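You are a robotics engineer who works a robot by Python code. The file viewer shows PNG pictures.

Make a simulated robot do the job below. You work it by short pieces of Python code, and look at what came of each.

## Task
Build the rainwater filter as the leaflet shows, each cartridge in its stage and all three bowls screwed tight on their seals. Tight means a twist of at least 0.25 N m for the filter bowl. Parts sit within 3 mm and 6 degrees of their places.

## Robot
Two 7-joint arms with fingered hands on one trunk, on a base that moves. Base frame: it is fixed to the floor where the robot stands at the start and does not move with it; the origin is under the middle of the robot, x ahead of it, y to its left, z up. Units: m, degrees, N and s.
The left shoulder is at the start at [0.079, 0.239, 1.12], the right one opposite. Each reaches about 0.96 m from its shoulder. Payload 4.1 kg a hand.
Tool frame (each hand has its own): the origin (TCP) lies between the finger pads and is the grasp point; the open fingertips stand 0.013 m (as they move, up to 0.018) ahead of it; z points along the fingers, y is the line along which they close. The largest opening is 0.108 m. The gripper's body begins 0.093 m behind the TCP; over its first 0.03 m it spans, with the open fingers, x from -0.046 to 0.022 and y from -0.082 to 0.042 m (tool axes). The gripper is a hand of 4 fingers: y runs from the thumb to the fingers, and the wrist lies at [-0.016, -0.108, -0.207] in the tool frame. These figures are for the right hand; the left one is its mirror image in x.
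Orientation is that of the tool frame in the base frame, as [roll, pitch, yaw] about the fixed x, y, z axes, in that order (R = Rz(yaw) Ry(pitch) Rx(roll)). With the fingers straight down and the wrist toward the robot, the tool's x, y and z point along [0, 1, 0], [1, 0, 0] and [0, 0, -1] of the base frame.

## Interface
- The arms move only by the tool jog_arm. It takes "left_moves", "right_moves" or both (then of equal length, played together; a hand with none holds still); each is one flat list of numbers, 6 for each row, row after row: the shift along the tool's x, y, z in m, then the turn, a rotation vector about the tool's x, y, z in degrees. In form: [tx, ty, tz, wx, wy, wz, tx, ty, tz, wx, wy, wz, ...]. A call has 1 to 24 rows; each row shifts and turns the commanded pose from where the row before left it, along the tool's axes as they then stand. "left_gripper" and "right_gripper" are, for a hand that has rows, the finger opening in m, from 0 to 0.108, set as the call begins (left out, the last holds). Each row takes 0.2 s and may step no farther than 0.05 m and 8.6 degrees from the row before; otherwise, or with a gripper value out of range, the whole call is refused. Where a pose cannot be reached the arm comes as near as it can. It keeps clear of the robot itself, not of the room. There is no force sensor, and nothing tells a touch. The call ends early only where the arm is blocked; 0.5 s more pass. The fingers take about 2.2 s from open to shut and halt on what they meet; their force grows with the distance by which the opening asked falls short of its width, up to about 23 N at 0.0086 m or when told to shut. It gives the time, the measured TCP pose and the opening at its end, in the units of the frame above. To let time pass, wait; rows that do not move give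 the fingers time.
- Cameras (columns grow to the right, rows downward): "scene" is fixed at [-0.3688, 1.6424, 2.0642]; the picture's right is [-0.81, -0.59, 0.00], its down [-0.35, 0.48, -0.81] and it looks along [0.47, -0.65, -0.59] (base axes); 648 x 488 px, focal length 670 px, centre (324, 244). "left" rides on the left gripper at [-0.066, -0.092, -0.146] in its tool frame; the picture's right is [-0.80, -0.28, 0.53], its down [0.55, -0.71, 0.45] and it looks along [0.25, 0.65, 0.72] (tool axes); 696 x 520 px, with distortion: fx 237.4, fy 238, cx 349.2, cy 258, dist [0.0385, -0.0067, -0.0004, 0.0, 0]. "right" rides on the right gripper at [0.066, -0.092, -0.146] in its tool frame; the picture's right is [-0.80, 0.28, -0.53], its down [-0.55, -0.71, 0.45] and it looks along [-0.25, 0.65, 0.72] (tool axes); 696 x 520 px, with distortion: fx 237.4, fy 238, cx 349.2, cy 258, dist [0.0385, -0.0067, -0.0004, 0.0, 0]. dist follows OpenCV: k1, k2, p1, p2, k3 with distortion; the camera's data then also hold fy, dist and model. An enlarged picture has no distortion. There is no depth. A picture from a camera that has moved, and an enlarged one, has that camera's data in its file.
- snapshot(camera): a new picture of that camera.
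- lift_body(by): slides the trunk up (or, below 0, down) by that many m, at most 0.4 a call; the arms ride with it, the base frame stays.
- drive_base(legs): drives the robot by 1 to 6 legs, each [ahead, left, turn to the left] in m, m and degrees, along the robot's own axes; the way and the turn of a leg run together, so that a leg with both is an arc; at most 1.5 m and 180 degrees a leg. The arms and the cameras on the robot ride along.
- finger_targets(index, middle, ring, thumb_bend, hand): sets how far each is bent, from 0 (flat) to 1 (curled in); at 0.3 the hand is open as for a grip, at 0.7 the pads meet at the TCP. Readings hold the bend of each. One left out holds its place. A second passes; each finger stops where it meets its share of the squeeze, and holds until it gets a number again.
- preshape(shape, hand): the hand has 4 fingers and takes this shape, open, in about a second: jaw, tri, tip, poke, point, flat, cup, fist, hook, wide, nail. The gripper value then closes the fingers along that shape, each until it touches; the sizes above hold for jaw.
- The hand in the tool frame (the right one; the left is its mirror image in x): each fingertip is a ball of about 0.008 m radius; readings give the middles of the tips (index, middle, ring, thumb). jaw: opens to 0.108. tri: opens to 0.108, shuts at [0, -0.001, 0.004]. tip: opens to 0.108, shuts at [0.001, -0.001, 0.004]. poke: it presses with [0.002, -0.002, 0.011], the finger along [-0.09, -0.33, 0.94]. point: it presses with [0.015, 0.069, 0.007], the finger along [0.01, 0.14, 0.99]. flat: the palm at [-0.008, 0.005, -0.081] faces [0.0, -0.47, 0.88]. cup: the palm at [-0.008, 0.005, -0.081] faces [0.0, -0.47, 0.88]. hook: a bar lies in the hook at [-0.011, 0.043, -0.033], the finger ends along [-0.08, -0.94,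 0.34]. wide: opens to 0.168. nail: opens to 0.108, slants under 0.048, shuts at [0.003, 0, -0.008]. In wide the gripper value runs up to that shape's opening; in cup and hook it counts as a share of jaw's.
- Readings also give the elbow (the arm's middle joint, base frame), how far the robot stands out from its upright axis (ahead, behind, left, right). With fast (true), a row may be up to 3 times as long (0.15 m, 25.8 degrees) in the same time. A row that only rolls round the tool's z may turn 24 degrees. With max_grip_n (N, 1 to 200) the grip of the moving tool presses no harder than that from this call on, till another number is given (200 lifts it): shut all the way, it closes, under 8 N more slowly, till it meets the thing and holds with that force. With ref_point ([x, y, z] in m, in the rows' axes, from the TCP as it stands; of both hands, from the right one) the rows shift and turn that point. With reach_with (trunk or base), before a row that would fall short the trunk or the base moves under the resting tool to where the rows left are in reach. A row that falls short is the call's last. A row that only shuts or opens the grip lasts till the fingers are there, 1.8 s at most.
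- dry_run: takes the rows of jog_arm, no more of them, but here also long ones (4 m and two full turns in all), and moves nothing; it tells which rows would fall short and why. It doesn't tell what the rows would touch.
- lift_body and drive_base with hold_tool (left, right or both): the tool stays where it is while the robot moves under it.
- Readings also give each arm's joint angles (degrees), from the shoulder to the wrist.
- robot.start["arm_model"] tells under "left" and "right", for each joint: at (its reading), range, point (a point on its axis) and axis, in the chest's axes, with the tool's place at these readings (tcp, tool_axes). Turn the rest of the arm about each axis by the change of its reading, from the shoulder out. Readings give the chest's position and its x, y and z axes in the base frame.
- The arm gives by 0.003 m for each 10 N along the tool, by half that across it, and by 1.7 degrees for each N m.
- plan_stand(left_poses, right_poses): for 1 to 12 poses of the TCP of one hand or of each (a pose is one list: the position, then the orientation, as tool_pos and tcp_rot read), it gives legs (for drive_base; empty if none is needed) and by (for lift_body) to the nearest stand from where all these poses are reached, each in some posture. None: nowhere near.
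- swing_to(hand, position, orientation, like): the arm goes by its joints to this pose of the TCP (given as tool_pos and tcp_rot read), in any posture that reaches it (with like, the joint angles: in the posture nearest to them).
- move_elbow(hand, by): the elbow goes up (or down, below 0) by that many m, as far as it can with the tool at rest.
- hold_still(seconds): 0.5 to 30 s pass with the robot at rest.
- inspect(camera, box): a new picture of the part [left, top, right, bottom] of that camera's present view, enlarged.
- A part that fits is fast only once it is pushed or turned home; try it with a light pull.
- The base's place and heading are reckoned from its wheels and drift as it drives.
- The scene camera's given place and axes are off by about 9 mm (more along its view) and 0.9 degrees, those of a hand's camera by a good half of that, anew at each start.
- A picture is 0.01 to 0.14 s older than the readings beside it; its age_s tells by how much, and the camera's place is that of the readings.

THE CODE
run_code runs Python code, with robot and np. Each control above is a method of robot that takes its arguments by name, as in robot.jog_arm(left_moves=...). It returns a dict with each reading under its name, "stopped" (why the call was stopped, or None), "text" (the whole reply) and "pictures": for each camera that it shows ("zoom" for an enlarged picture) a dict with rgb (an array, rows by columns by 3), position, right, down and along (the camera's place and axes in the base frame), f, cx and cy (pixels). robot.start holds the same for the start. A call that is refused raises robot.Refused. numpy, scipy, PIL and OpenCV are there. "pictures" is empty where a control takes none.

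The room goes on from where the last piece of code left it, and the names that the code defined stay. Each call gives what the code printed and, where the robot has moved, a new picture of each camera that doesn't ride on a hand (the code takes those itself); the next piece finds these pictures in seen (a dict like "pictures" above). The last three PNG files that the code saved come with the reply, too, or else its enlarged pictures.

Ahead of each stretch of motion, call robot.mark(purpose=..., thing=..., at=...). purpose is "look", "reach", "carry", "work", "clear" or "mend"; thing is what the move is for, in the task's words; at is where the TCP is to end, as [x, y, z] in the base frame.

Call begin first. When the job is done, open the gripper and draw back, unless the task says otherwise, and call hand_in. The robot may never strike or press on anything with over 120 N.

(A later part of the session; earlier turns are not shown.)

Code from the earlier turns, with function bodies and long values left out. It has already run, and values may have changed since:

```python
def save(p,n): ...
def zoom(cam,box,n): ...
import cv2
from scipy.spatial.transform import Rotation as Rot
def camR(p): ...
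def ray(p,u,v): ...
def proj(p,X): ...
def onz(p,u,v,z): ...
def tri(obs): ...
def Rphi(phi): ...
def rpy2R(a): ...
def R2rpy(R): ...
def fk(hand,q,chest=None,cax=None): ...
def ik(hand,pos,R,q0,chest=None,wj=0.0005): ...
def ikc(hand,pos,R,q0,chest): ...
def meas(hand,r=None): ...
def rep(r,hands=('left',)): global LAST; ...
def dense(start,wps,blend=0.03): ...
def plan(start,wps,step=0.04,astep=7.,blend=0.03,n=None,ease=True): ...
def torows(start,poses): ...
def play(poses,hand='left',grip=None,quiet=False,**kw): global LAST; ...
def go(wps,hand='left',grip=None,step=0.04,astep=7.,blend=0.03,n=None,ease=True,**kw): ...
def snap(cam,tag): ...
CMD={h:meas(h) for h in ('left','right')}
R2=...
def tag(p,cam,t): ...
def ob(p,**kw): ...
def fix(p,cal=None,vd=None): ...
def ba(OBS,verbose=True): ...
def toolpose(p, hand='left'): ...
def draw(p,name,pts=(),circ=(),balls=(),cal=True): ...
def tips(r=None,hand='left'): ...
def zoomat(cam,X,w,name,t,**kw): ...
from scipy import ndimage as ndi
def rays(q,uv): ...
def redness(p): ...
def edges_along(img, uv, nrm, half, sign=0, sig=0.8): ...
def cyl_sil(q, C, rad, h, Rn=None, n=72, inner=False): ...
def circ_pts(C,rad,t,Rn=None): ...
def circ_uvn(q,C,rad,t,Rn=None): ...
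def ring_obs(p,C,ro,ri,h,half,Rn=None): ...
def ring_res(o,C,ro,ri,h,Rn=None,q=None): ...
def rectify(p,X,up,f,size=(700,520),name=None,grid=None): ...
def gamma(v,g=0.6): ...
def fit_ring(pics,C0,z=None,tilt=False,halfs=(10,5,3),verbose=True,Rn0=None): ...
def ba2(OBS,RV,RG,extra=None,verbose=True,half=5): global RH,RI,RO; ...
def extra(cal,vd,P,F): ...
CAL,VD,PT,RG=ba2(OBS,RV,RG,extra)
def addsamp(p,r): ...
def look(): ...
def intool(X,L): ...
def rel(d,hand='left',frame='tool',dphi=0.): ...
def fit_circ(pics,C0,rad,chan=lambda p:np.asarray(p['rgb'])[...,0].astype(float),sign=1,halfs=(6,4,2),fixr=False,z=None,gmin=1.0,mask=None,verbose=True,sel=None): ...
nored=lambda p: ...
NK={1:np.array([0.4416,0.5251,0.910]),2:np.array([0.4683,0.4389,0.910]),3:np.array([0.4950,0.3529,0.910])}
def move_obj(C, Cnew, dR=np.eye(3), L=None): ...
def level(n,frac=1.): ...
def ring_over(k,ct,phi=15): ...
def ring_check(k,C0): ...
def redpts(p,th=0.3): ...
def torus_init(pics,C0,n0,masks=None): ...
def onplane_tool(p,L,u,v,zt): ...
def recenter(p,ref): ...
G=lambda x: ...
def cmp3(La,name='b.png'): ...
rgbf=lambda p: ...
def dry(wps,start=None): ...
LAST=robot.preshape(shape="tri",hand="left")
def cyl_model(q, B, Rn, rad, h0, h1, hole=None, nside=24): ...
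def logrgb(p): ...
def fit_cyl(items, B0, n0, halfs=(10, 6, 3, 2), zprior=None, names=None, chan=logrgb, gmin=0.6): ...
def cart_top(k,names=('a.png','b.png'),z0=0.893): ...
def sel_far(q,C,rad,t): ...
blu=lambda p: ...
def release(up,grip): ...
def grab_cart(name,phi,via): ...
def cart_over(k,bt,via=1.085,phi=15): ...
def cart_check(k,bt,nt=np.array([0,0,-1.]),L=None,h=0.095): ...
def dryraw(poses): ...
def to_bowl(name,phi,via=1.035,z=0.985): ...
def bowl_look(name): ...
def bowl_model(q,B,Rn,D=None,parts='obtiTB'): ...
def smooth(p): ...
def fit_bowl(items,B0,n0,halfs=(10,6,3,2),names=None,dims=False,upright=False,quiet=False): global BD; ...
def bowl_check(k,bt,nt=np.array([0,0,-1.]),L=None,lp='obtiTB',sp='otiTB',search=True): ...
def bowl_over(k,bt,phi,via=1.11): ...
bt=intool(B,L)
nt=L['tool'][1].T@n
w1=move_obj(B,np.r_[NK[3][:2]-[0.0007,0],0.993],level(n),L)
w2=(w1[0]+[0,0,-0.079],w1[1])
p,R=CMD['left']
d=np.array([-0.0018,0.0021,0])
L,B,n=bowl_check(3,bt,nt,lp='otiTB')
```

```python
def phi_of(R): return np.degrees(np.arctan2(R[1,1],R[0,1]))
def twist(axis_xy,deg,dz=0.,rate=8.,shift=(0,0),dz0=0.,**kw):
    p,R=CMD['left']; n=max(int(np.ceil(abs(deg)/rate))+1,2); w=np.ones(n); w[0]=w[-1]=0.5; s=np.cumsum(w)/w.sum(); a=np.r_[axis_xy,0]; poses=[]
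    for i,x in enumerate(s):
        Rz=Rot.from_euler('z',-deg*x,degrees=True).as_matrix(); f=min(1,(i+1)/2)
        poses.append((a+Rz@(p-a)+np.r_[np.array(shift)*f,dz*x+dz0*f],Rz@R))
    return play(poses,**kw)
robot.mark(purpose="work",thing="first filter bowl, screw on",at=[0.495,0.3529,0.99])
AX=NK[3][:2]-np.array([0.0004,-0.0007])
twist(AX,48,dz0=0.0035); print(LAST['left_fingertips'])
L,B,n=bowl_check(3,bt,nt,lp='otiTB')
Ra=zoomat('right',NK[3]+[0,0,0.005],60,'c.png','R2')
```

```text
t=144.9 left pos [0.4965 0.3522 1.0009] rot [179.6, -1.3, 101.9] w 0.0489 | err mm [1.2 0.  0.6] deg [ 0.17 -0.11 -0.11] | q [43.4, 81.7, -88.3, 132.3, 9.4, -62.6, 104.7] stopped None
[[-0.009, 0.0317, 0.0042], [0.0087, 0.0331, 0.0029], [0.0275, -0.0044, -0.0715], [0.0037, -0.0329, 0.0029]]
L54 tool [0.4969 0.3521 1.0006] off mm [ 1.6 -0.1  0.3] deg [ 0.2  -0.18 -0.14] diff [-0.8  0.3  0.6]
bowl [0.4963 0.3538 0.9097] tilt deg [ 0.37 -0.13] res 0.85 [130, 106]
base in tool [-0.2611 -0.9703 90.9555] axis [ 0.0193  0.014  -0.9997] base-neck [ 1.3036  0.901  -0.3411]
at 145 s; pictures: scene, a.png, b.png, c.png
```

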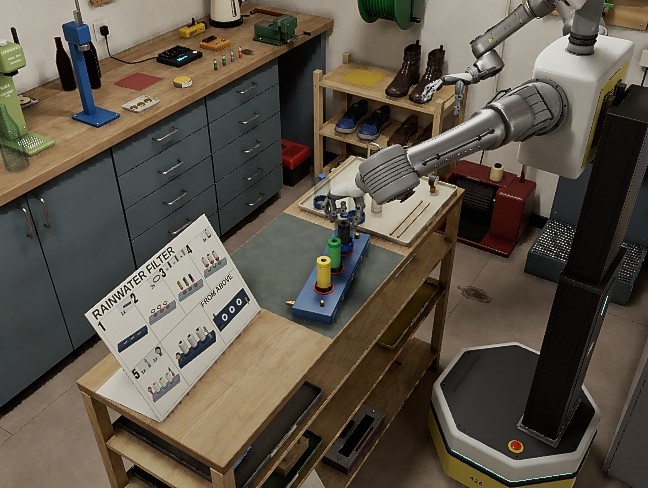

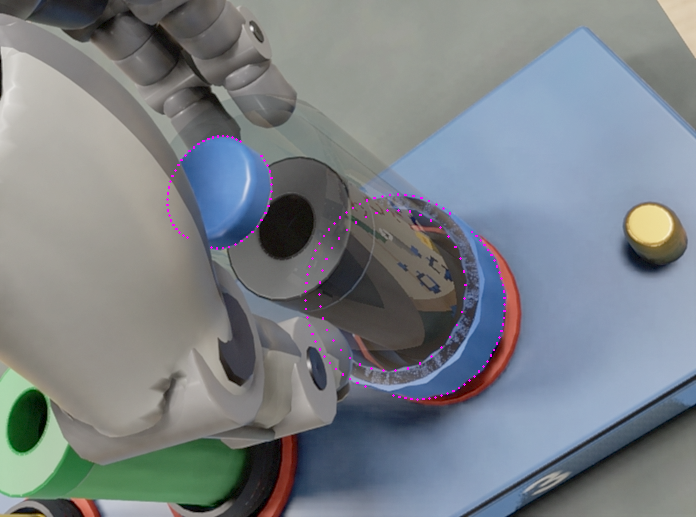

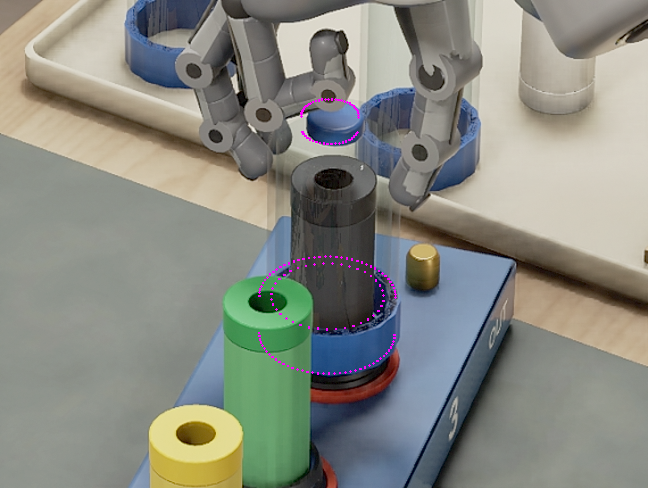

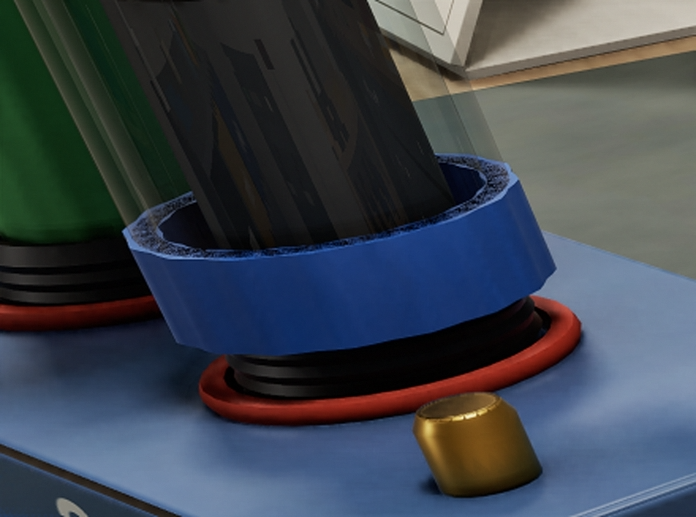

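```python
def tm(ref,cur,X,w=22):
    uv=proj(fix(ref),X)[0]; u,v=int(uv[0]),int(uv[1]); a=np.asarray(ref['rgb']).astype(np.float32)[v-w:v+w,u-w:u+w]
    b=np.asarray(cur['rgb']).astype(np.float32); m=60; u0,v0=max(u-w-m,0),max(v-w-m,0); b=b[v0:v+w+m,u0:u+w+m]
    s=cv2.matchTemplate(b,a,cv2.TM_CCOEFF_NORMED); j,i=np.unravel_index(s.argmax(),s.shape)
    sub=lambda l,c,r_:0.5*(l-r_)/(l-2*c+r_)
    di=sub(s[j,i-1],s[j,i],s[j,i+1]) if 0<i<s.shape[1]-1 else 0; dj=sub(s[j-1,i],s[j,i],s[j+1,i]) if 0<j<s.shape[0]-1 else 0
    uv2=uv+[u0+i+di-(u-w),v0+j+dj-(v-w)]; return onz(fix(cur),*uv2,X[2])-X,s.max()
MB=[283,225,375,327]
def mshot(name=None):
    p=tag(robot.inspect(camera='scene',box=MB)['pictures']['zoom'],'scene','s')
    if name: save(p,name)
    return p
M0=mshot()
def mani(name=None):
    cur=mshot(name); out={}
    for k in ('gpeg','tpeg','cBL','cFL','cBR'):
        d,s=tm(M0,cur,PT[k]-[0,0,0.004 if 'peg' in k else 0],14); out[k]=(d[:2],s)
    print('manifold',{k:(np.round(d*1000,1).tolist(),round(float(s),2)) for k,(d,s) in out.items()}); return out
def rfix(p):
    q=dict(p); q.update(position=R2['position'],right=R2['right'],down=R2['down'],along=R2['along']); return q
def rshot(k,name,w=60):
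    u,v=proj(fix(R2),NK[k]+[0,0,0.003])[0]; p=tag(robot.inspect(camera='right',box=[int(u-w/2),int(v-w*0.375),int(u+w/2),int(v+w*0.375)])['pictures']['zoom'],'right','R2'); save(p,name); return rfix(p)
def collar_z(S,xy,z0):
    q=fix(S); im=smooth(S); zs=np.arange(z0-0.004,z0+0.004,0.0001); sc=[]
    for z in zs:
        uv,nr=bowl_model(q,np.r_[xy,z],np.eye(3),None,'o'); a=uv-.5+nr*1.0; b=uv-.5-nr*1.0
        d=np.stack([ndi.map_coordinates(im[...,c],a[:,::-1].T,order=1)-ndi.map_coordinates(im[...,c],b[:,::-1].T,order=1) for c in range(3)],1); sc.append(np.linalg.norm(d,axis=1).mean())
    return zs[int(np.argmax(sc))]
print(collar_z(L['Sa'],NK[3][:2],0.909))
twist(AX,120,dz=-0.0013,shift=(-0.0005,0)); print(LAST['left_fingertips'])
L,B,n=bowl_check(3,intool(B,L),nt,lp='otiTB',search=False); print(collar_z(L['Sa'],NK[3][:2],B[2]))
mani(); Ra=rshot(3,'c.png')
```

```text
0.9091999999999996
t=148.7 left pos [0.493  0.3528 0.9997] rot [179.6, -1.2, -18.3] w 0.0484 | err mm [ 0.5 -0.9  0.7] deg [-0.15  0.   -0.31] | q [82.4, 73.5, -132.1, 91.4, -16.7, 46.2, 46.6] stopped None
[[-0.0089, 0.0297, 0.0036], [0.0096, 0.0323, 0.0039], [0.0275, -0.0044, -0.0715], [0.0027, -0.0347, 0.0032]]
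L55 tool [0.4935 0.3534 0.999 ] off mm [ 1.  -0.3 -0. ] deg [-0.12  0.05 -0.34] diff [-1.  -1.3  1.3]
bowl [0.4961 0.3531 0.9073] tilt deg [-0.11 -0.37] res 0.71 [134, 120]
base in tool [ 0.712  -1.133  91.7881] axis [ 0.0202  0.0136 -0.9997] base-neck [ 1.1005  0.2204 -2.7231]
0.9076769232720001
manifold {'gpeg': ([-0.0, 0.0], 0.99), 'tpeg': ([-0.0, -0.0], 1.0), 'cBL': ([-0.1, 0.2], 0.85), 'cFL': ([0.0, 0.0], 1.0), 'cBR': ([-16.5, 23.8], 0.79)}
at 149 s; pictures: scene, a.png, b.png, c.png
```

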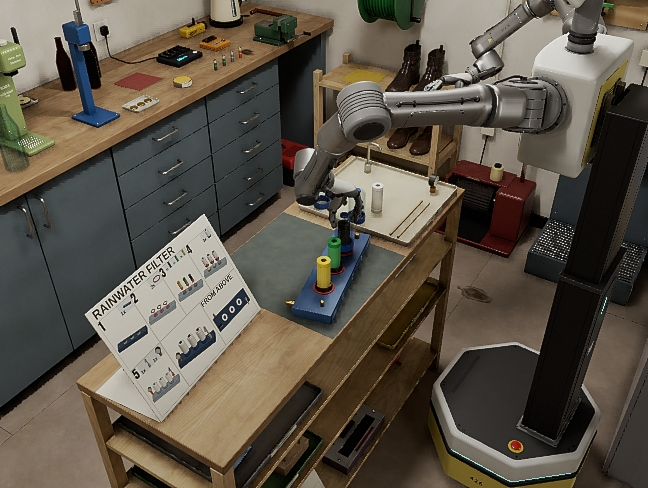

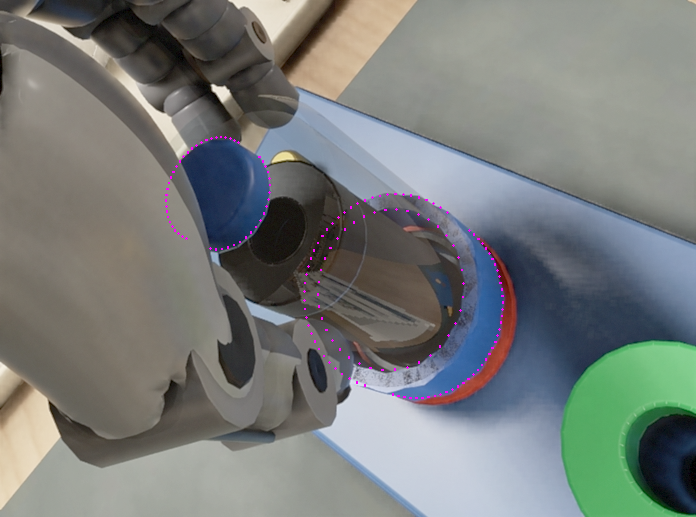

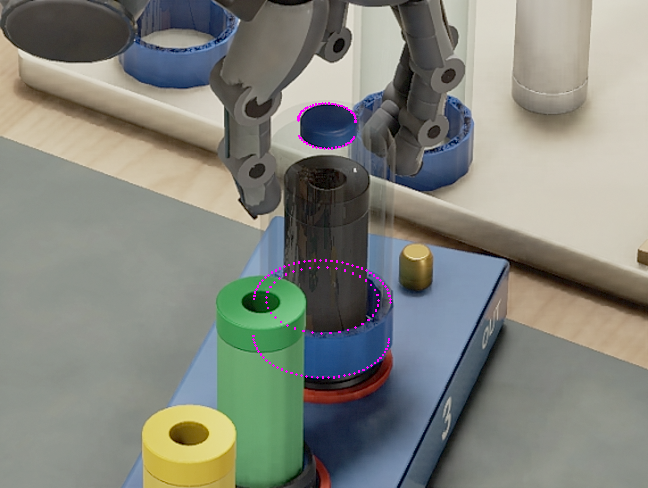

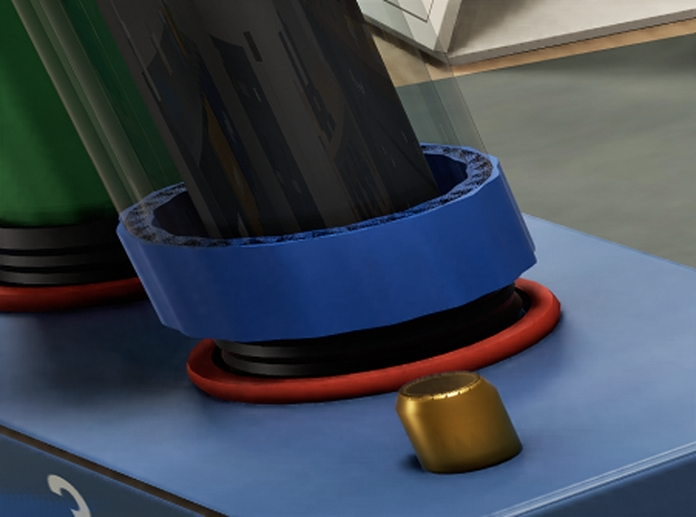

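```python
print([l for l in LAST['text'].split('\n') if 'allow' in l or 'elbow' in l])
def twist_poses(axis_xy,deg,step,start=None):
    p,R=start or CMD['left']; a=np.r_[axis_xy,0]; out=[]
    for x in np.arange(step,abs(deg)+1e-6,step)*np.sign(deg):
        Rz=Rot.from_euler('z',-x,degrees=True).as_matrix(); out.append((a+Rz@(p-a),Rz@R))
    return out
print(dryraw(twist_poses(AX,360,15)))
print(dryraw(twist_poses(AX,720,30)))
```

```text
['left_elbow: [0.3186, 0.5402, 1.4505]', 'right_elbow: [0.2841, -0.5594, 1.4493]', "left joints allow a turn about the tool's z of: [240.0, -200.0]"]
left hand would fall short: row 23, 24 (row 23: joint 3, 5 at its end (1 is at the shoulder); short by 0.003 m and 12.0 degrees; another posture of the arm reaches the last pose; with reach_with the robot looks for a place from which the rows are in reach)
left hand would fall short: row 12, 13, 14, 15, 16, 17, 18, 24 (row 12: joint 3, 5 at its end (1 is at the shoulder); short by 0.003 m and 26.0 degrees; another posture of the arm reaches the last pose; with reach_with the robot looks for a place from which the rows are in reach)
at 149 s; pictures: scene
```

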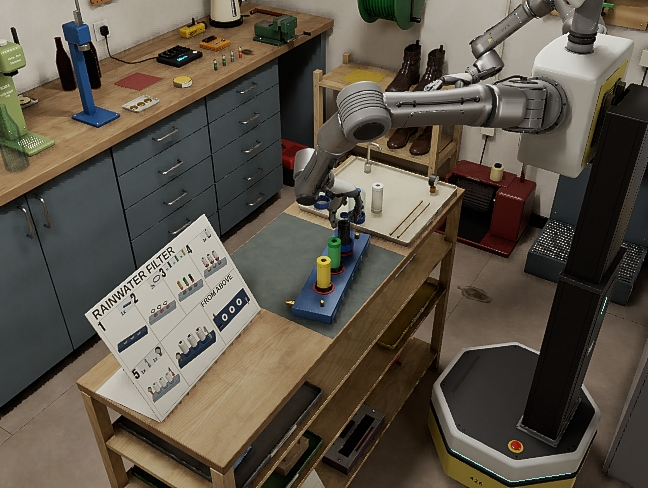

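```python
PITCH=0.0043
twist(AX,120,dz=-PITCH/3); print(LAST['left_fingertips'],[l for l in LAST['text'].split('\n') if 'allow' in l or 'left_elbow' in l])
L=look(); mani()
e=L['tool'][0]-CMD['left'][0]
if np.linalg.norm(e[:2])<0.004 and not LAST['stopped']:
    twist(AX,112,dz=-PITCH*112/360); print(LAST['left_fingertips'],[l for l in LAST['text'].split('\n') if 'allow' in l or 'left_elbow' in l])
L,B,n=bowl_check(3,intool(B,L) if False else np.array([0.0005,-0.001,0.0917]),nt,lp='otiTB',search=False); print(collar_z(L['Sa'],NK[3][:2],B[2]))
mani(); Ra=rshot(3,'c.png')
```

```text
t=152.4 left pos [0.4961 0.3558 0.9967] rot [179.5, -1.0, -138.0] w 0.0484 | err mm [ 0.3  0.5 -0.9] deg [ 0.29  0.05 -0.01] | q [88.3, 54.4, -124.0, 88.8, -78.2, 79.6, -4.8] stopped None
[[-0.0106, 0.031, 0.0037], [0.0096, 0.0323, 0.0039], [0.0275, -0.0044, -0.0715], [0.0029, -0.0345, 0.0033]] ['left_elbow: [0.4113, 0.4431, 1.446]', "left joints allow a turn about the tool's z of: [210.0, -320.0]"]
L56 tool [0.4965 0.3548 0.9971] off mm [ 0.8 -0.5 -0.5] deg [0.29 0.13 0.02] diff [-0.9  2.  -0.8]
manifold {'gpeg': ([-0.0, 0.0], 0.99), 'tpeg': ([-0.0, -0.0], 1.0), 'cBL': ([-0.0, 0.1], 0.95), 'cFL': ([0.0, 0.1], 1.0), 'cBR': ([-0.0, 0.2], 0.95)}
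t=155.9 left pos [0.4963 0.3511 0.996 ] rot [179.9, -1.7, 109.5] w 0.0489 | err mm [ 0.5 -0.8 -0.3] deg [ 0.46  0.33 -0.5 ] | q [88.3, 71.4, -122.3, 123.8, -150.5, 58.6, -60.8] stopped None
[[-0.0095, 0.0307, 0.0033], [0.0096, 0.0323, 0.0039], [0.0275, -0.0044, -0.0715], [0.0029, -0.0345, 0.0033]] ['left_elbow: [0.337, 0.5219, 1.4701]', "left joints allow a turn about the tool's z of: [90.0, -300.0]"]
L57 tool [0.4966 0.3516 0.9961] off mm [ 0.8 -0.3 -0.2] deg [ 0.43  0.32 -0.39] diff [-0.5 -1.  -0.2]
bowl [0.495  0.354  0.9061] tilt deg [ 0.38 -0.15] res 0.67 [128, 115]
base in tool [ 0.1937 -0.8189 90.0468] axis [ 0.0245  0.0069 -0.9997] base-neck [-0.0116  1.147  -3.9274]
0.9053726453535036
manifold {'gpeg': ([-0.0, 0.0], 1.0), 'tpeg': ([-0.0, 0.0], 1.0), 'cBL': ([-0.0, -0.0], 1.0), 'cFL': ([0.0, 0.1], 1.0), 'cBR': ([-0.0, 0.0], 0.99)}
at 156 s; pictures: scene, a.png, b.png, c.png
```

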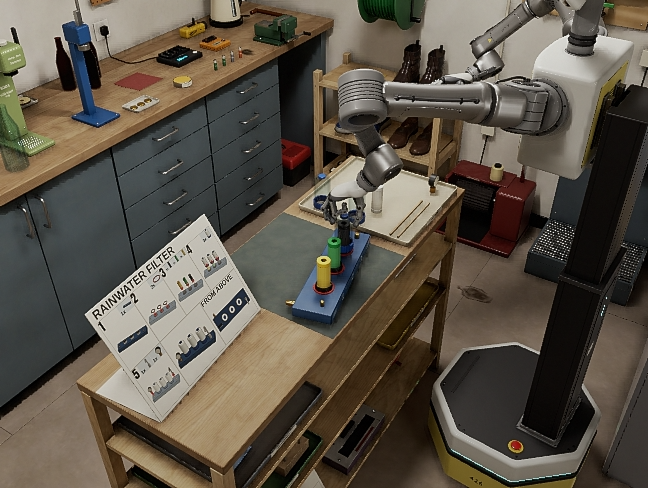

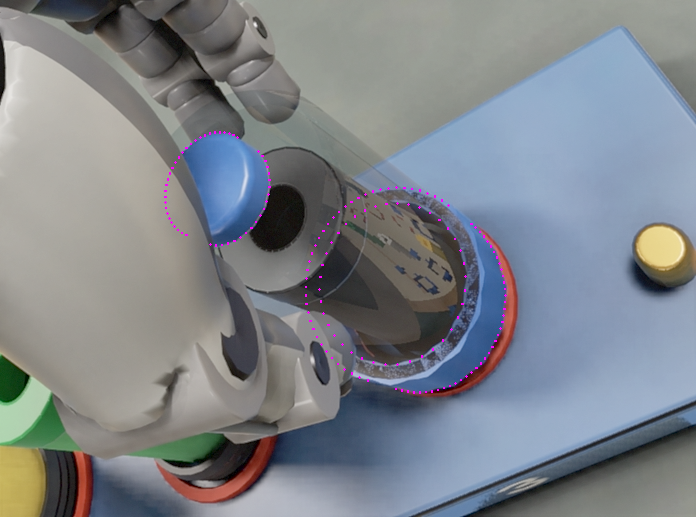

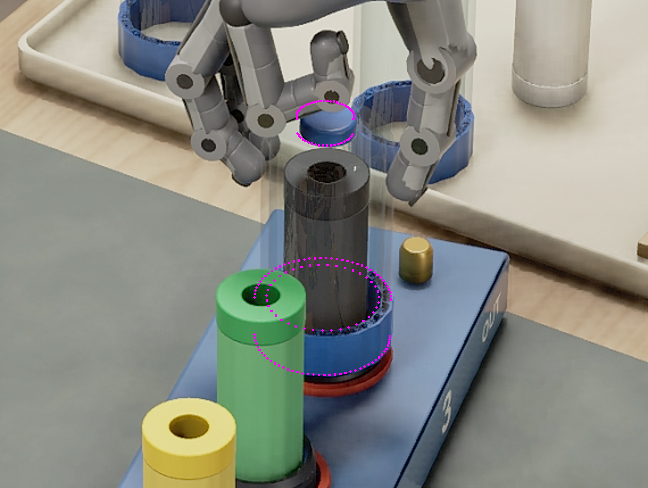

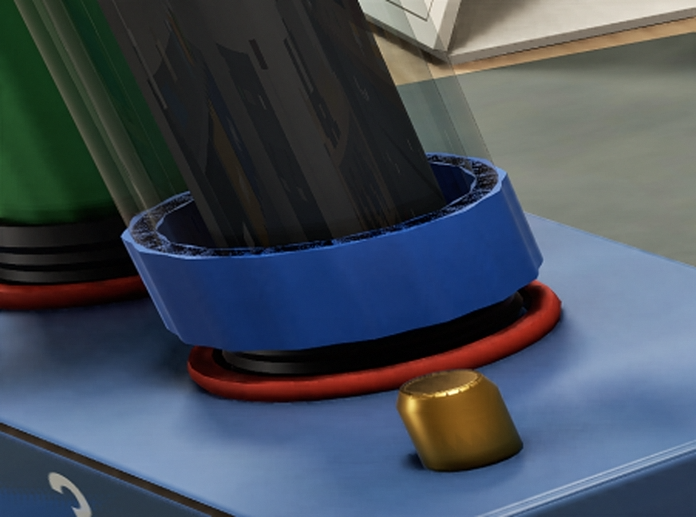

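```python
print(phi_of(CMD['left'][1]))
for back in (360,400,420):
    b=twist_poses(AX,-back,20 if back==360 else back/12 if False else back/11); b=twist_poses(AX,-back,back/22)
    print(back,dryraw(b))
b=twist_poses(AX,-360,30); f=twist_poses(AX,350,35,start=b[-1]); print(dryraw(b+f))
```

```text
19.997430360193768
360 every row is in reach
400 every row is in reach
420 every row is in reach
every row is in reach
at 156 s; pictures: scene
```

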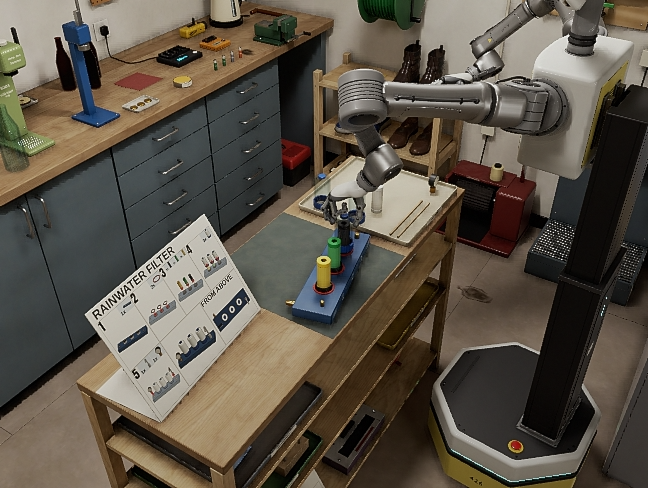

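```python
def roll_back(deg,rate=17.):
    n=int(np.ceil(deg/rate))+1; 
    while n>24: rate+=0.5; n=int(np.ceil(deg/rate))+1
    w=np.ones(n); w[0]=w[-1]=0.5; w=w/w.sum()*deg; rows=[]
    for x in w: rows+=[0,0,0,0,0,-float(round(x,4))]
    r=robot.jog_arm(left_moves=rows); p,R=CMD['left']; CMD['left']=(p,R@Rot.from_euler('z',-deg,degrees=True).as_matrix())
    if r['stopped']: print(r['text'])
    return rep(r)
def unhand(AX,zc,grip=0.068):
    p,R=CMD['left']
    go([(np.r_[AX,zc+0.0915+0.0018],Rphi(phi_of(R)))],n=1,quiet=True) if False else None
    play([(np.r_[p[:2],zc+0.0915+0.0018],R)],grip=grip,quiet=True)
    play([(np.r_[p[:2],zc+0.0915+0.0018],R),(np.r_[AX,zc+0.0915+0.0018],Rphi(phi_of(R)))])
AX=NK[3][:2]+np.array([0.0003,0.0003])-np.array([0.0006,-0.0004])
unhand(AX,0.9054)
print(LAST['left_fingertips'])
roll_back(400)
L,B,n=bowl_check(3,np.array([0.000,-0.000,0.0915]),lp='otiTB',search=False); print(collar_z(L['Sa'],NK[3][:2],B[2])); mani();
print([l for l in LAST['text'].split('\n') if 'allow' in l or 'left_elbow' in l])
```

```text
t=157.8 left pos [0.4959 0.3521 0.9972] rot [-180.0, -0.2, 109.7] w 0.0671 | err mm [ 1.2 -1.5 -1.5] deg [ 0.19  0.07 -0.3 ] | q [88.1, 72.7, -122.3, 123.9, -151.1, 57.0, -60.6] stopped None
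[[-0.009, 0.0408, 0.0043], [0.0095, 0.0407, 0.0041], [0.0267, -0.0085, -0.0601], [0.0039, -0.0419, 0.003]]
t=163.5 left pos [0.493  0.3532 0.9971] rot [-180.0, 0.1, 149.8] w 0.0673 | err mm [-1.7 -0.4 -1.6] deg [-0.05 -0.09 -0.2 ] | q [71.3, 69.3, -114.5, 132.4, 35.2, -86.7, 155.6] stopped None
L58 tool [0.4936 0.3538 0.997 ] off mm [-1.1  0.2 -1.7] deg [-0.06 -0.04 -0.16] diff [-1.2 -1.3  0.2]
bowl [0.4949 0.3533 0.9056] tilt deg [0.25 0.11] res 0.67 [144, 92]
base in tool [-1.2647  0.1943 91.3851] axis [-0.0038  0.0033 -1.    ] base-neck [-0.1357  0.3729 -4.4045]
0.9052955420430134
manifold {'gpeg': ([-0.0, 0.0], 1.0), 'tpeg': ([0.0, -0.0], 1.0), 'cBL': ([-0.0, -0.0], 1.0), 'cFL': ([0.0, 0.0], 1.0), 'cBR': ([-16.8, 24.1], 0.8)}
['left_elbow: [0.3305, 0.5345, 1.3997]', "left joints allow a turn about the tool's z of: [360.0, -30.0]"]
at 164 s; pictures: scene, a.png, b.png
```

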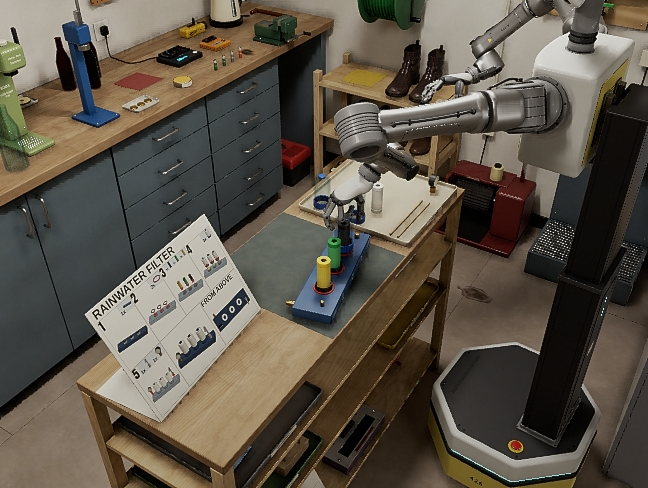

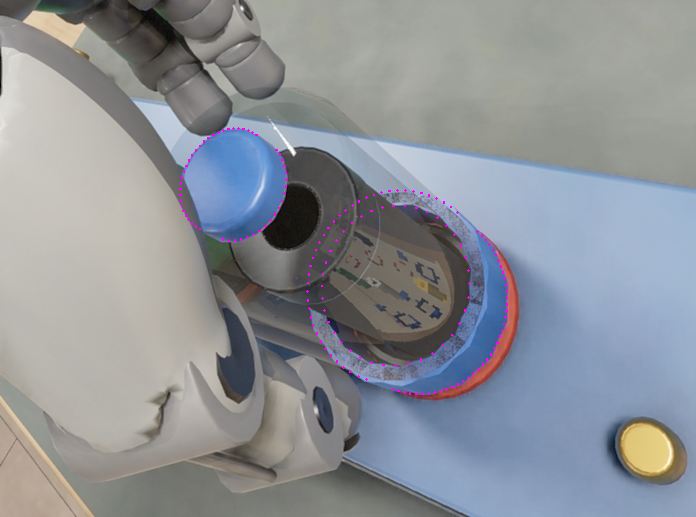

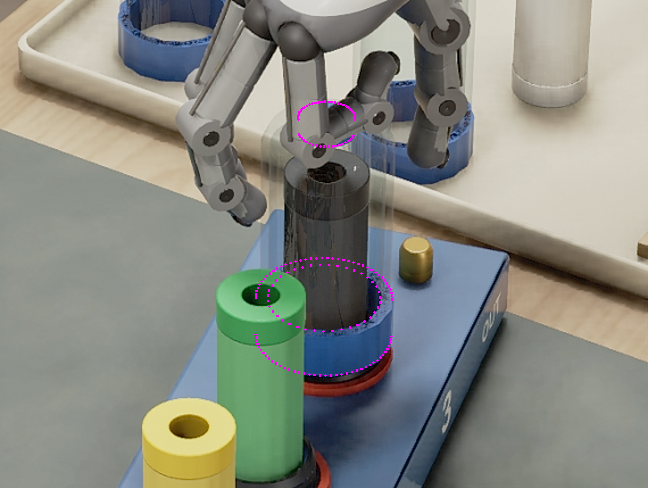

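```python
PITCH=0.004
def regrip(AX,force=15):
    p,R=CMD['left']; go([(np.r_[AX,p[2]]-R@np.array([0.0008,0.0003,0]),R)],n=1,grip=0.0,max_grip_n=force,quiet=True)
def stroke(AX,deg,press=0.0015):
    p,R=CMD['left']; n=int(np.ceil(deg/8.4))+1; w=np.ones(n); w[0]=w[-1]=0.5; s=np.cumsum(w)/w.sum(); a=np.r_[AX,0]; poses=[]
    for i,x in enumerate(s):
        Rz=Rot.from_euler('z',-deg*x,degrees=True).as_matrix()
        poses.append((a+Rz@(p-a)+[0,0,-PITCH*deg*x/360-press*min(1,(i+1)/2)],Rz@R))
    r=play(poses); print(LAST['left_fingertips'],[l for l in LAST['text'].split('\n') if 'allow' in l]); return r
regrip(AX); print(LAST['left_fingertips'])
stroke(AX,394)
L,B,n=bowl_check(3,np.array([0.0008,-0.000,0.091]),lp='otiTB',search=False); print(collar_z(L['Sa'],NK[3][:2],B[2])); mani(); Ra=rshot(3,'c.png')
```

```text
[[-0.0101, 0.0338, 0.0037], [0.0096, 0.0336, 0.0033], [0.0275, -0.0082, -0.066], [0.0031, -0.0328, 0.003]]
t=175.6 left pos [0.4948 0.3525 0.9915] rot [179.9, -0.1, 115.6] w 0.0483 | err mm [ 0.  -0.2 -1.3] deg [ 0.13 -0.05 -0.4 ] | q [88.5, 69.3, -123.8, 123.0, -149.7, 60.6, -53.6] stopped None
[[-0.0102, 0.0313, 0.0048], [0.0081, 0.0322, 0.0045], [0.0265, -0.0057, -0.0712], [0.0031, -0.0328, 0.003]] ["left joints allow a turn about the tool's z of: [100.0, -360.0]"]
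L59 tool [0.4951 0.3529 0.9918] off mm [ 0.3  0.2 -1.1] deg [ 0.14 -0.08 -0.33] diff [-0.6 -0.8 -0.5]
bowl [0.495  0.3526 0.9007] tilt deg [ 0.3  -0.01] res 0.7 [136, 106]
base in tool [-0.3706 -0.4485 91.0569] axis [-0.0008  0.007  -1.    ] base-neck [-0.0391 -0.2984 -9.2871]
0.9009129345828847
manifold {'gpeg': ([-0.0, 0.0], 1.0), 'tpeg': ([-0.0, 0.0], 1.0), 'cBL': ([-0.0, -0.0], 1.0), 'cFL': ([0.0, 0.1], 0.99), 'cBR': ([-0.3, 0.3], 0.88)}
at 176 s; pictures: scene, a.png, b.png, c.png
```

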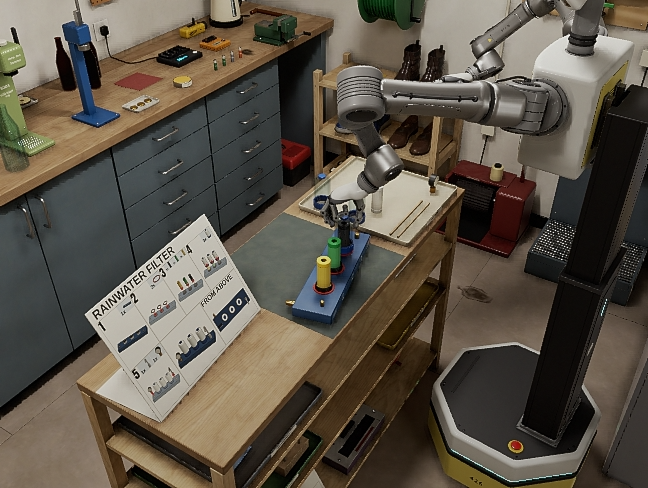

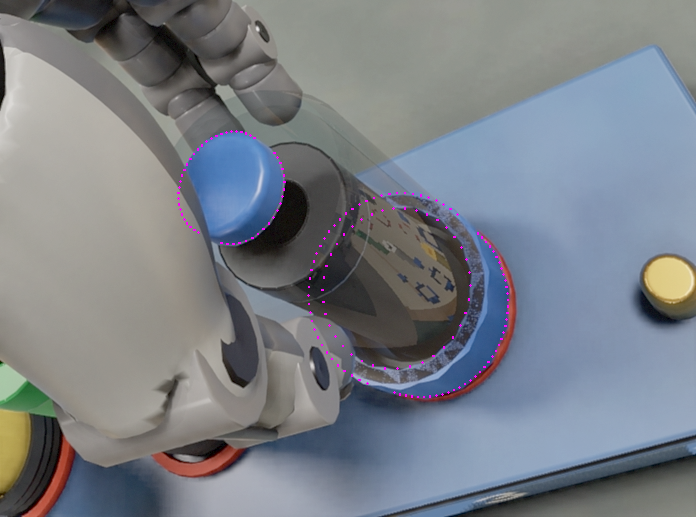

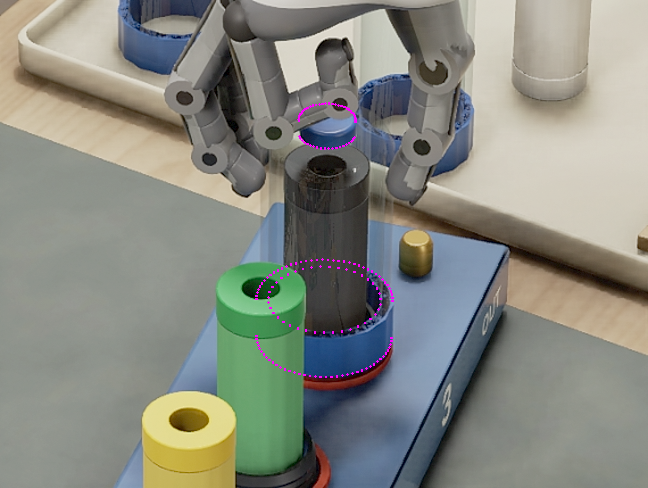

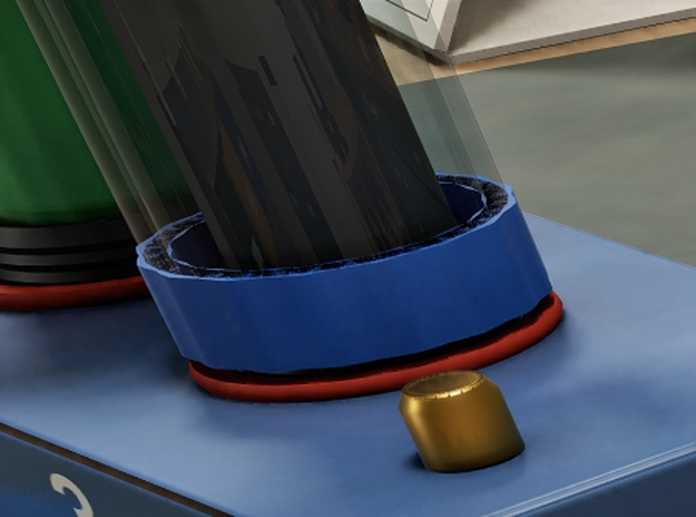

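```python
def unhand(AX,zc,grip=0.068):
    p,R=CMD['left']; z=zc+0.0915+0.0018
    play([(np.r_[p[:2],z],R),(np.r_[p[:2],z],R),(np.r_[AX,z],Rphi(phi_of(R)))],grip=grip,quiet=True)
unhand(AX,0.9009); print(LAST['left_grip_width'])
roll_back(394)
regrip(AX,18); print(LAST['left_fingertips'])
stroke(AX,197)
L,B,n=bowl_check(3,np.array([0.0008,-0.000,0.091]),lp='otiTB',search=False); print(collar_z(L['Sa'],NK[3][:2],B[2])); mani(); Ra=rshot(3,'c.png')
```

```text
0.0689
t=182.4 left pos [0.4957 0.3525 0.9921] rot [179.7, -0.1, 150.1] w 0.0678 | err mm [ 1.  -1.1 -2.1] deg [ 0.31 -0.06  0.1 ] | q [70.9, 68.7, -114.3, 132.0, 35.3, -87.2, 155.9] stopped None
[[-0.0102, 0.0324, 0.0043], [0.0088, 0.0321, 0.005], [0.0269, -0.008, -0.0644], [0.0034, -0.0324, 0.0028]]
t=189.9 left pos [0.4968 0.3536 0.9891] rot [179.9, -0.1, -47.5] w 0.0467 | err mm [ 2.4 -0.8 -1.4] deg [-0.14  0.01 -0.5 ] | q [71.0, 68.5, -109.6, 79.9, -42.2, 69.4, 43.4] stopped None
[[-0.0097, 0.032, 0.0048], [0.0098, 0.0306, 0.0039], [0.0258, -0.0044, -0.071], [0.0034, -0.0324, 0.0028]] ["left joints allow a turn about the tool's z of: [300.0, -230.0]"]
L60 tool [0.4963 0.3536 0.9884] off mm [ 1.9 -0.8 -2.1] deg [-0.15  0.06 -0.43] diff [1.1 0.1 1.4]
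bowl [0.496  0.3539 0.8984] tilt deg [-0.14 -0.08] res 0.75 [136, 112]
base in tool [-0.5354 -0.2263 89.9785] axis [ 0.0006  0.0052 -1.    ] base-neck [  0.9744   0.9823 -11.5554]
0.8984445775958433
manifold {'gpeg': ([0.0, -0.0], 0.99), 'tpeg': ([-0.0, 0.0], 1.0), 'cBL': ([-0.1, 0.1], 0.93), 'cFL': ([0.1, 0.0], 1.0), 'cBR': ([-0.4, 0.4], 0.86)}
at 190 s; pictures: scene, a.png, b.png, c.png
```

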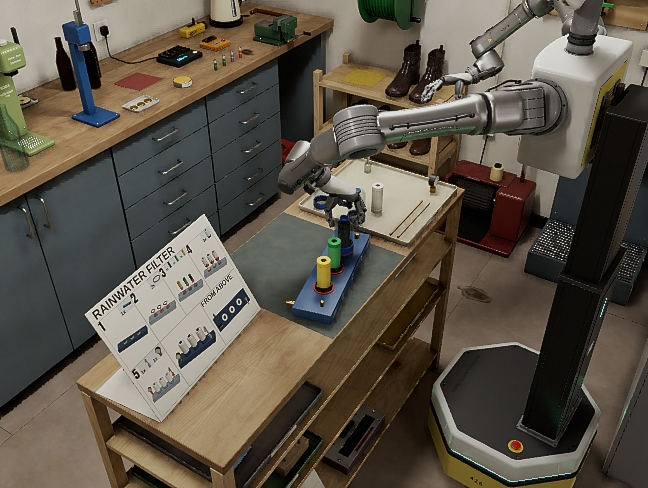

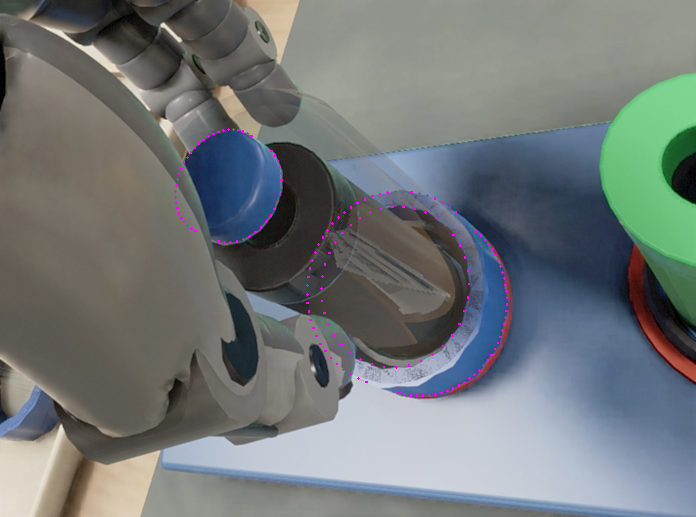

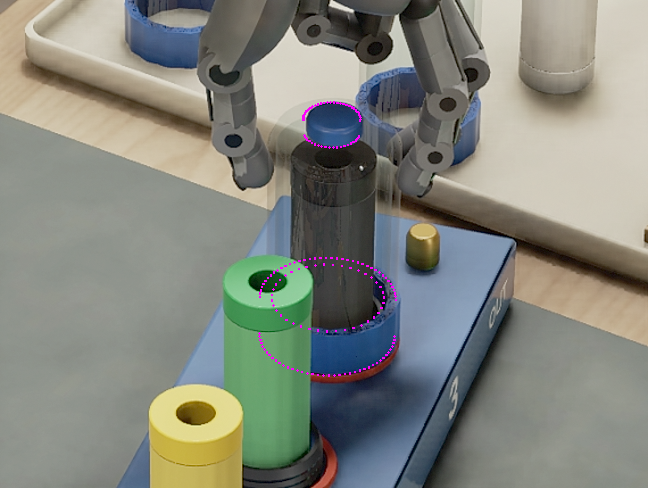

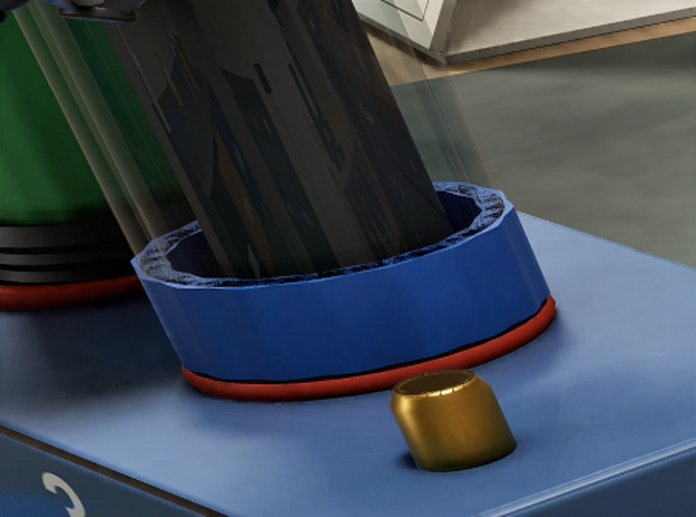

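```python
def yawerr(L): return np.degrees(Rot.from_matrix(L['tool'][1]@CMD['left'][1].T).as_rotvec())[2]
def mrot(o):
    a=PT['gpeg'][:2]; b=PT['tpeg'][:2]; v0=a-b; v1=v0+o['gpeg'][0]-o['tpeg'][0]; return np.degrees(np.arctan2(v1[1],v1[0])-np.arctan2(v0[1],v0[0]))
def tstep(AX,deg,press=0.):
    p,R=CMD['left']; n=max(int(np.ceil(deg/7.)),1); a=np.r_[AX,0]; poses=[]
    for x in np.arange(1,n+1)/n:
        Rz=Rot.from_euler('z',-deg*x,degrees=True).as_matrix(); poses.append((a+Rz@(p-a)+[0,0,-(PITCH*deg/360+press)*x],Rz@R))
    play(poses,quiet=True); L=look(); o=mani(); ft=np.array(LAST['left_fingertips'])*1000
    print('   phi',round(phi_of(CMD['left'][1]),1),'yawerr',round(yawerr(L),2),'tips x',ft[[0,1,3],0],'y',ft[[0,1,3],1],'mrot',round(mrot(o),2),LAST['stopped'])
    return L,o,ft
TOT=991
for d in (45,20,15,15,15):
    L,o,ft=tstep(AX,d,press=0.0015 if d==45 else 0); TOT+=d
    if yawerr(L)>-0.05 or np.linalg.norm(o['gpeg'][0])>0.0015 or LAST['stopped']: break
print(TOT)
L,B,n=bowl_check(3,np.array([0.0008,-0.000,0.090]),L=L,lp='otiTB',search=False); print(collar_z(L['Sa'],NK[3][:2],B[2])); Ra=rshot(3,'c.png')
```

```text
L61 tool [0.4958 0.3517 0.9889] off mm [ 0.8 -2.7  0.4] deg [-0.13  0.38 -0.01] diff [-0.1 -1.8 -1.5]
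manifold {'gpeg': ([-0.0, 0.0], 1.0), 'tpeg': ([-0.0, -0.0], 1.0), 'cBL': ([-0.1, 0.1], 0.93), 'cFL': ([0.1, 0.0], 1.0), 'cBR': ([-0.0, -0.0], 0.99)}
   phi 178.0 yawerr -0.01 tips x [-9.7  8.9  3.4] y [ 32.   30.6 -32.4] mrot -0.0 None
1036
bowl [0.4955 0.3522 0.898 ] tilt deg [-0.15 -0.02] res 0.49 [133, 108]
base in tool [-0.733  -0.2757 90.9153] axis [ 0.003   0.0091 -1.    ] base-neck [  0.5341  -0.667  -12.0473]
0.8984526621835662
at 192 s; pictures: scene, a.png, b.png, c.png
```

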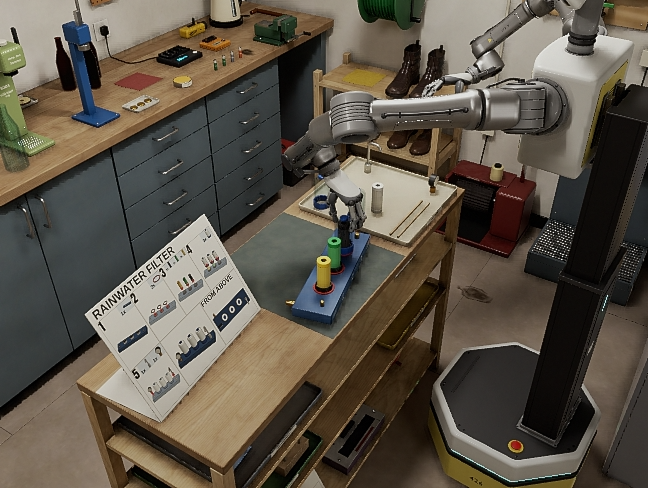

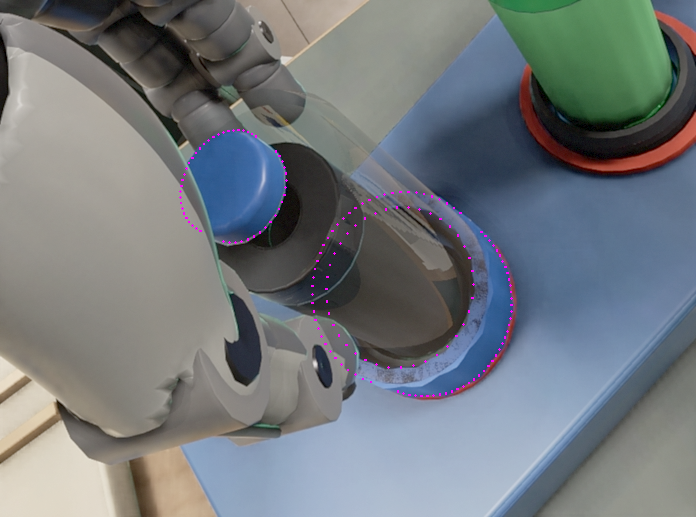

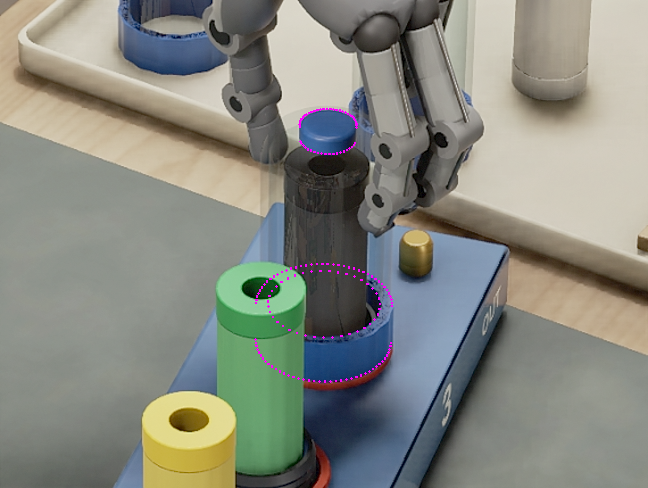

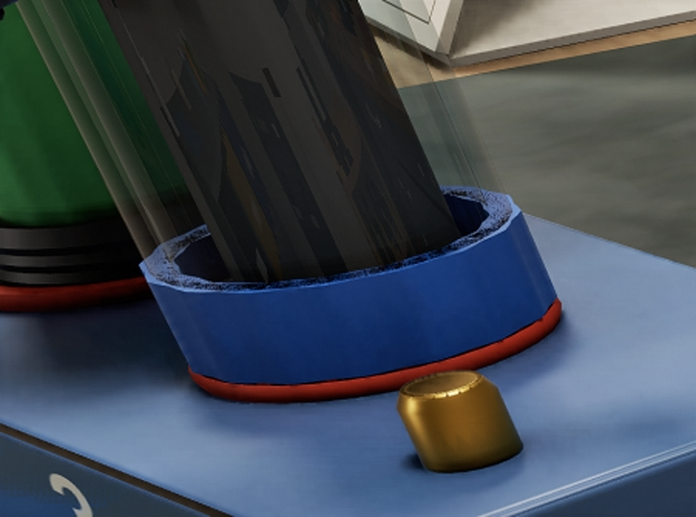

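```python
HB=[290,240,450,360+0]
def hshot(name=None):
    p=robot.inspect(camera='left',box=[290,255,460,383])['pictures']['zoom']
    if name: save(gamma(p,0.7),name)
    return p
HS=[hshot('a.png')]
for d in (15,15):
    L,o,ft=tstep(AX,d); TOT+=d; HS.append(hshot('b.png'))
    if yawerr(L)>0.5 or np.linalg.norm(o['gpeg'][0])>0.0015 or LAST['stopped']: break
print(TOT); Ra=rshot(3,'c.png')
```

```text
L62 tool [0.4956 0.3521 0.9879] off mm [ 0.3 -2.2 -0.5] deg [ 0.05  0.55 -0.11] diff [ 0.1 -2.6 -0.1]
manifold {'gpeg': ([-0.0, 0.0], 1.0), 'tpeg': ([-0.0, 0.0], 0.99), 'cBL': ([-0.1, 0.1], 0.92), 'cFL': ([0.1, 0.0], 1.0), 'cBR': ([-0.0, -0.0], 0.99)}
   phi 163.0 yawerr -0.11 tips x [-9.7  8.9  3.4] y [ 32.   30.6 -32.4] mrot -0.0 None
L63 tool [0.4951 0.3522 0.9875] off mm [-0.2 -1.9 -0.7] deg [ 0.16  0.39 -0.11] diff [ 0.7 -2.6  0.5]
manifold {'gpeg': ([-0.0, 0.0], 0.99), 'tpeg': ([-0.0, 0.0], 0.98), 'cBL': ([-0.1, 0.1], 0.94), 'cFL': ([0.1, 0.1], 0.99), 'cBR': ([0.0, -0.0], 0.99)}
   phi 148.0 yawerr -0.11 tips x [-9.7  8.9  3.4] y [ 32.   30.6 -32.4] mrot -0.0 None
1066
at 194 s; pictures: scene, a.png, b.png, c.png
```

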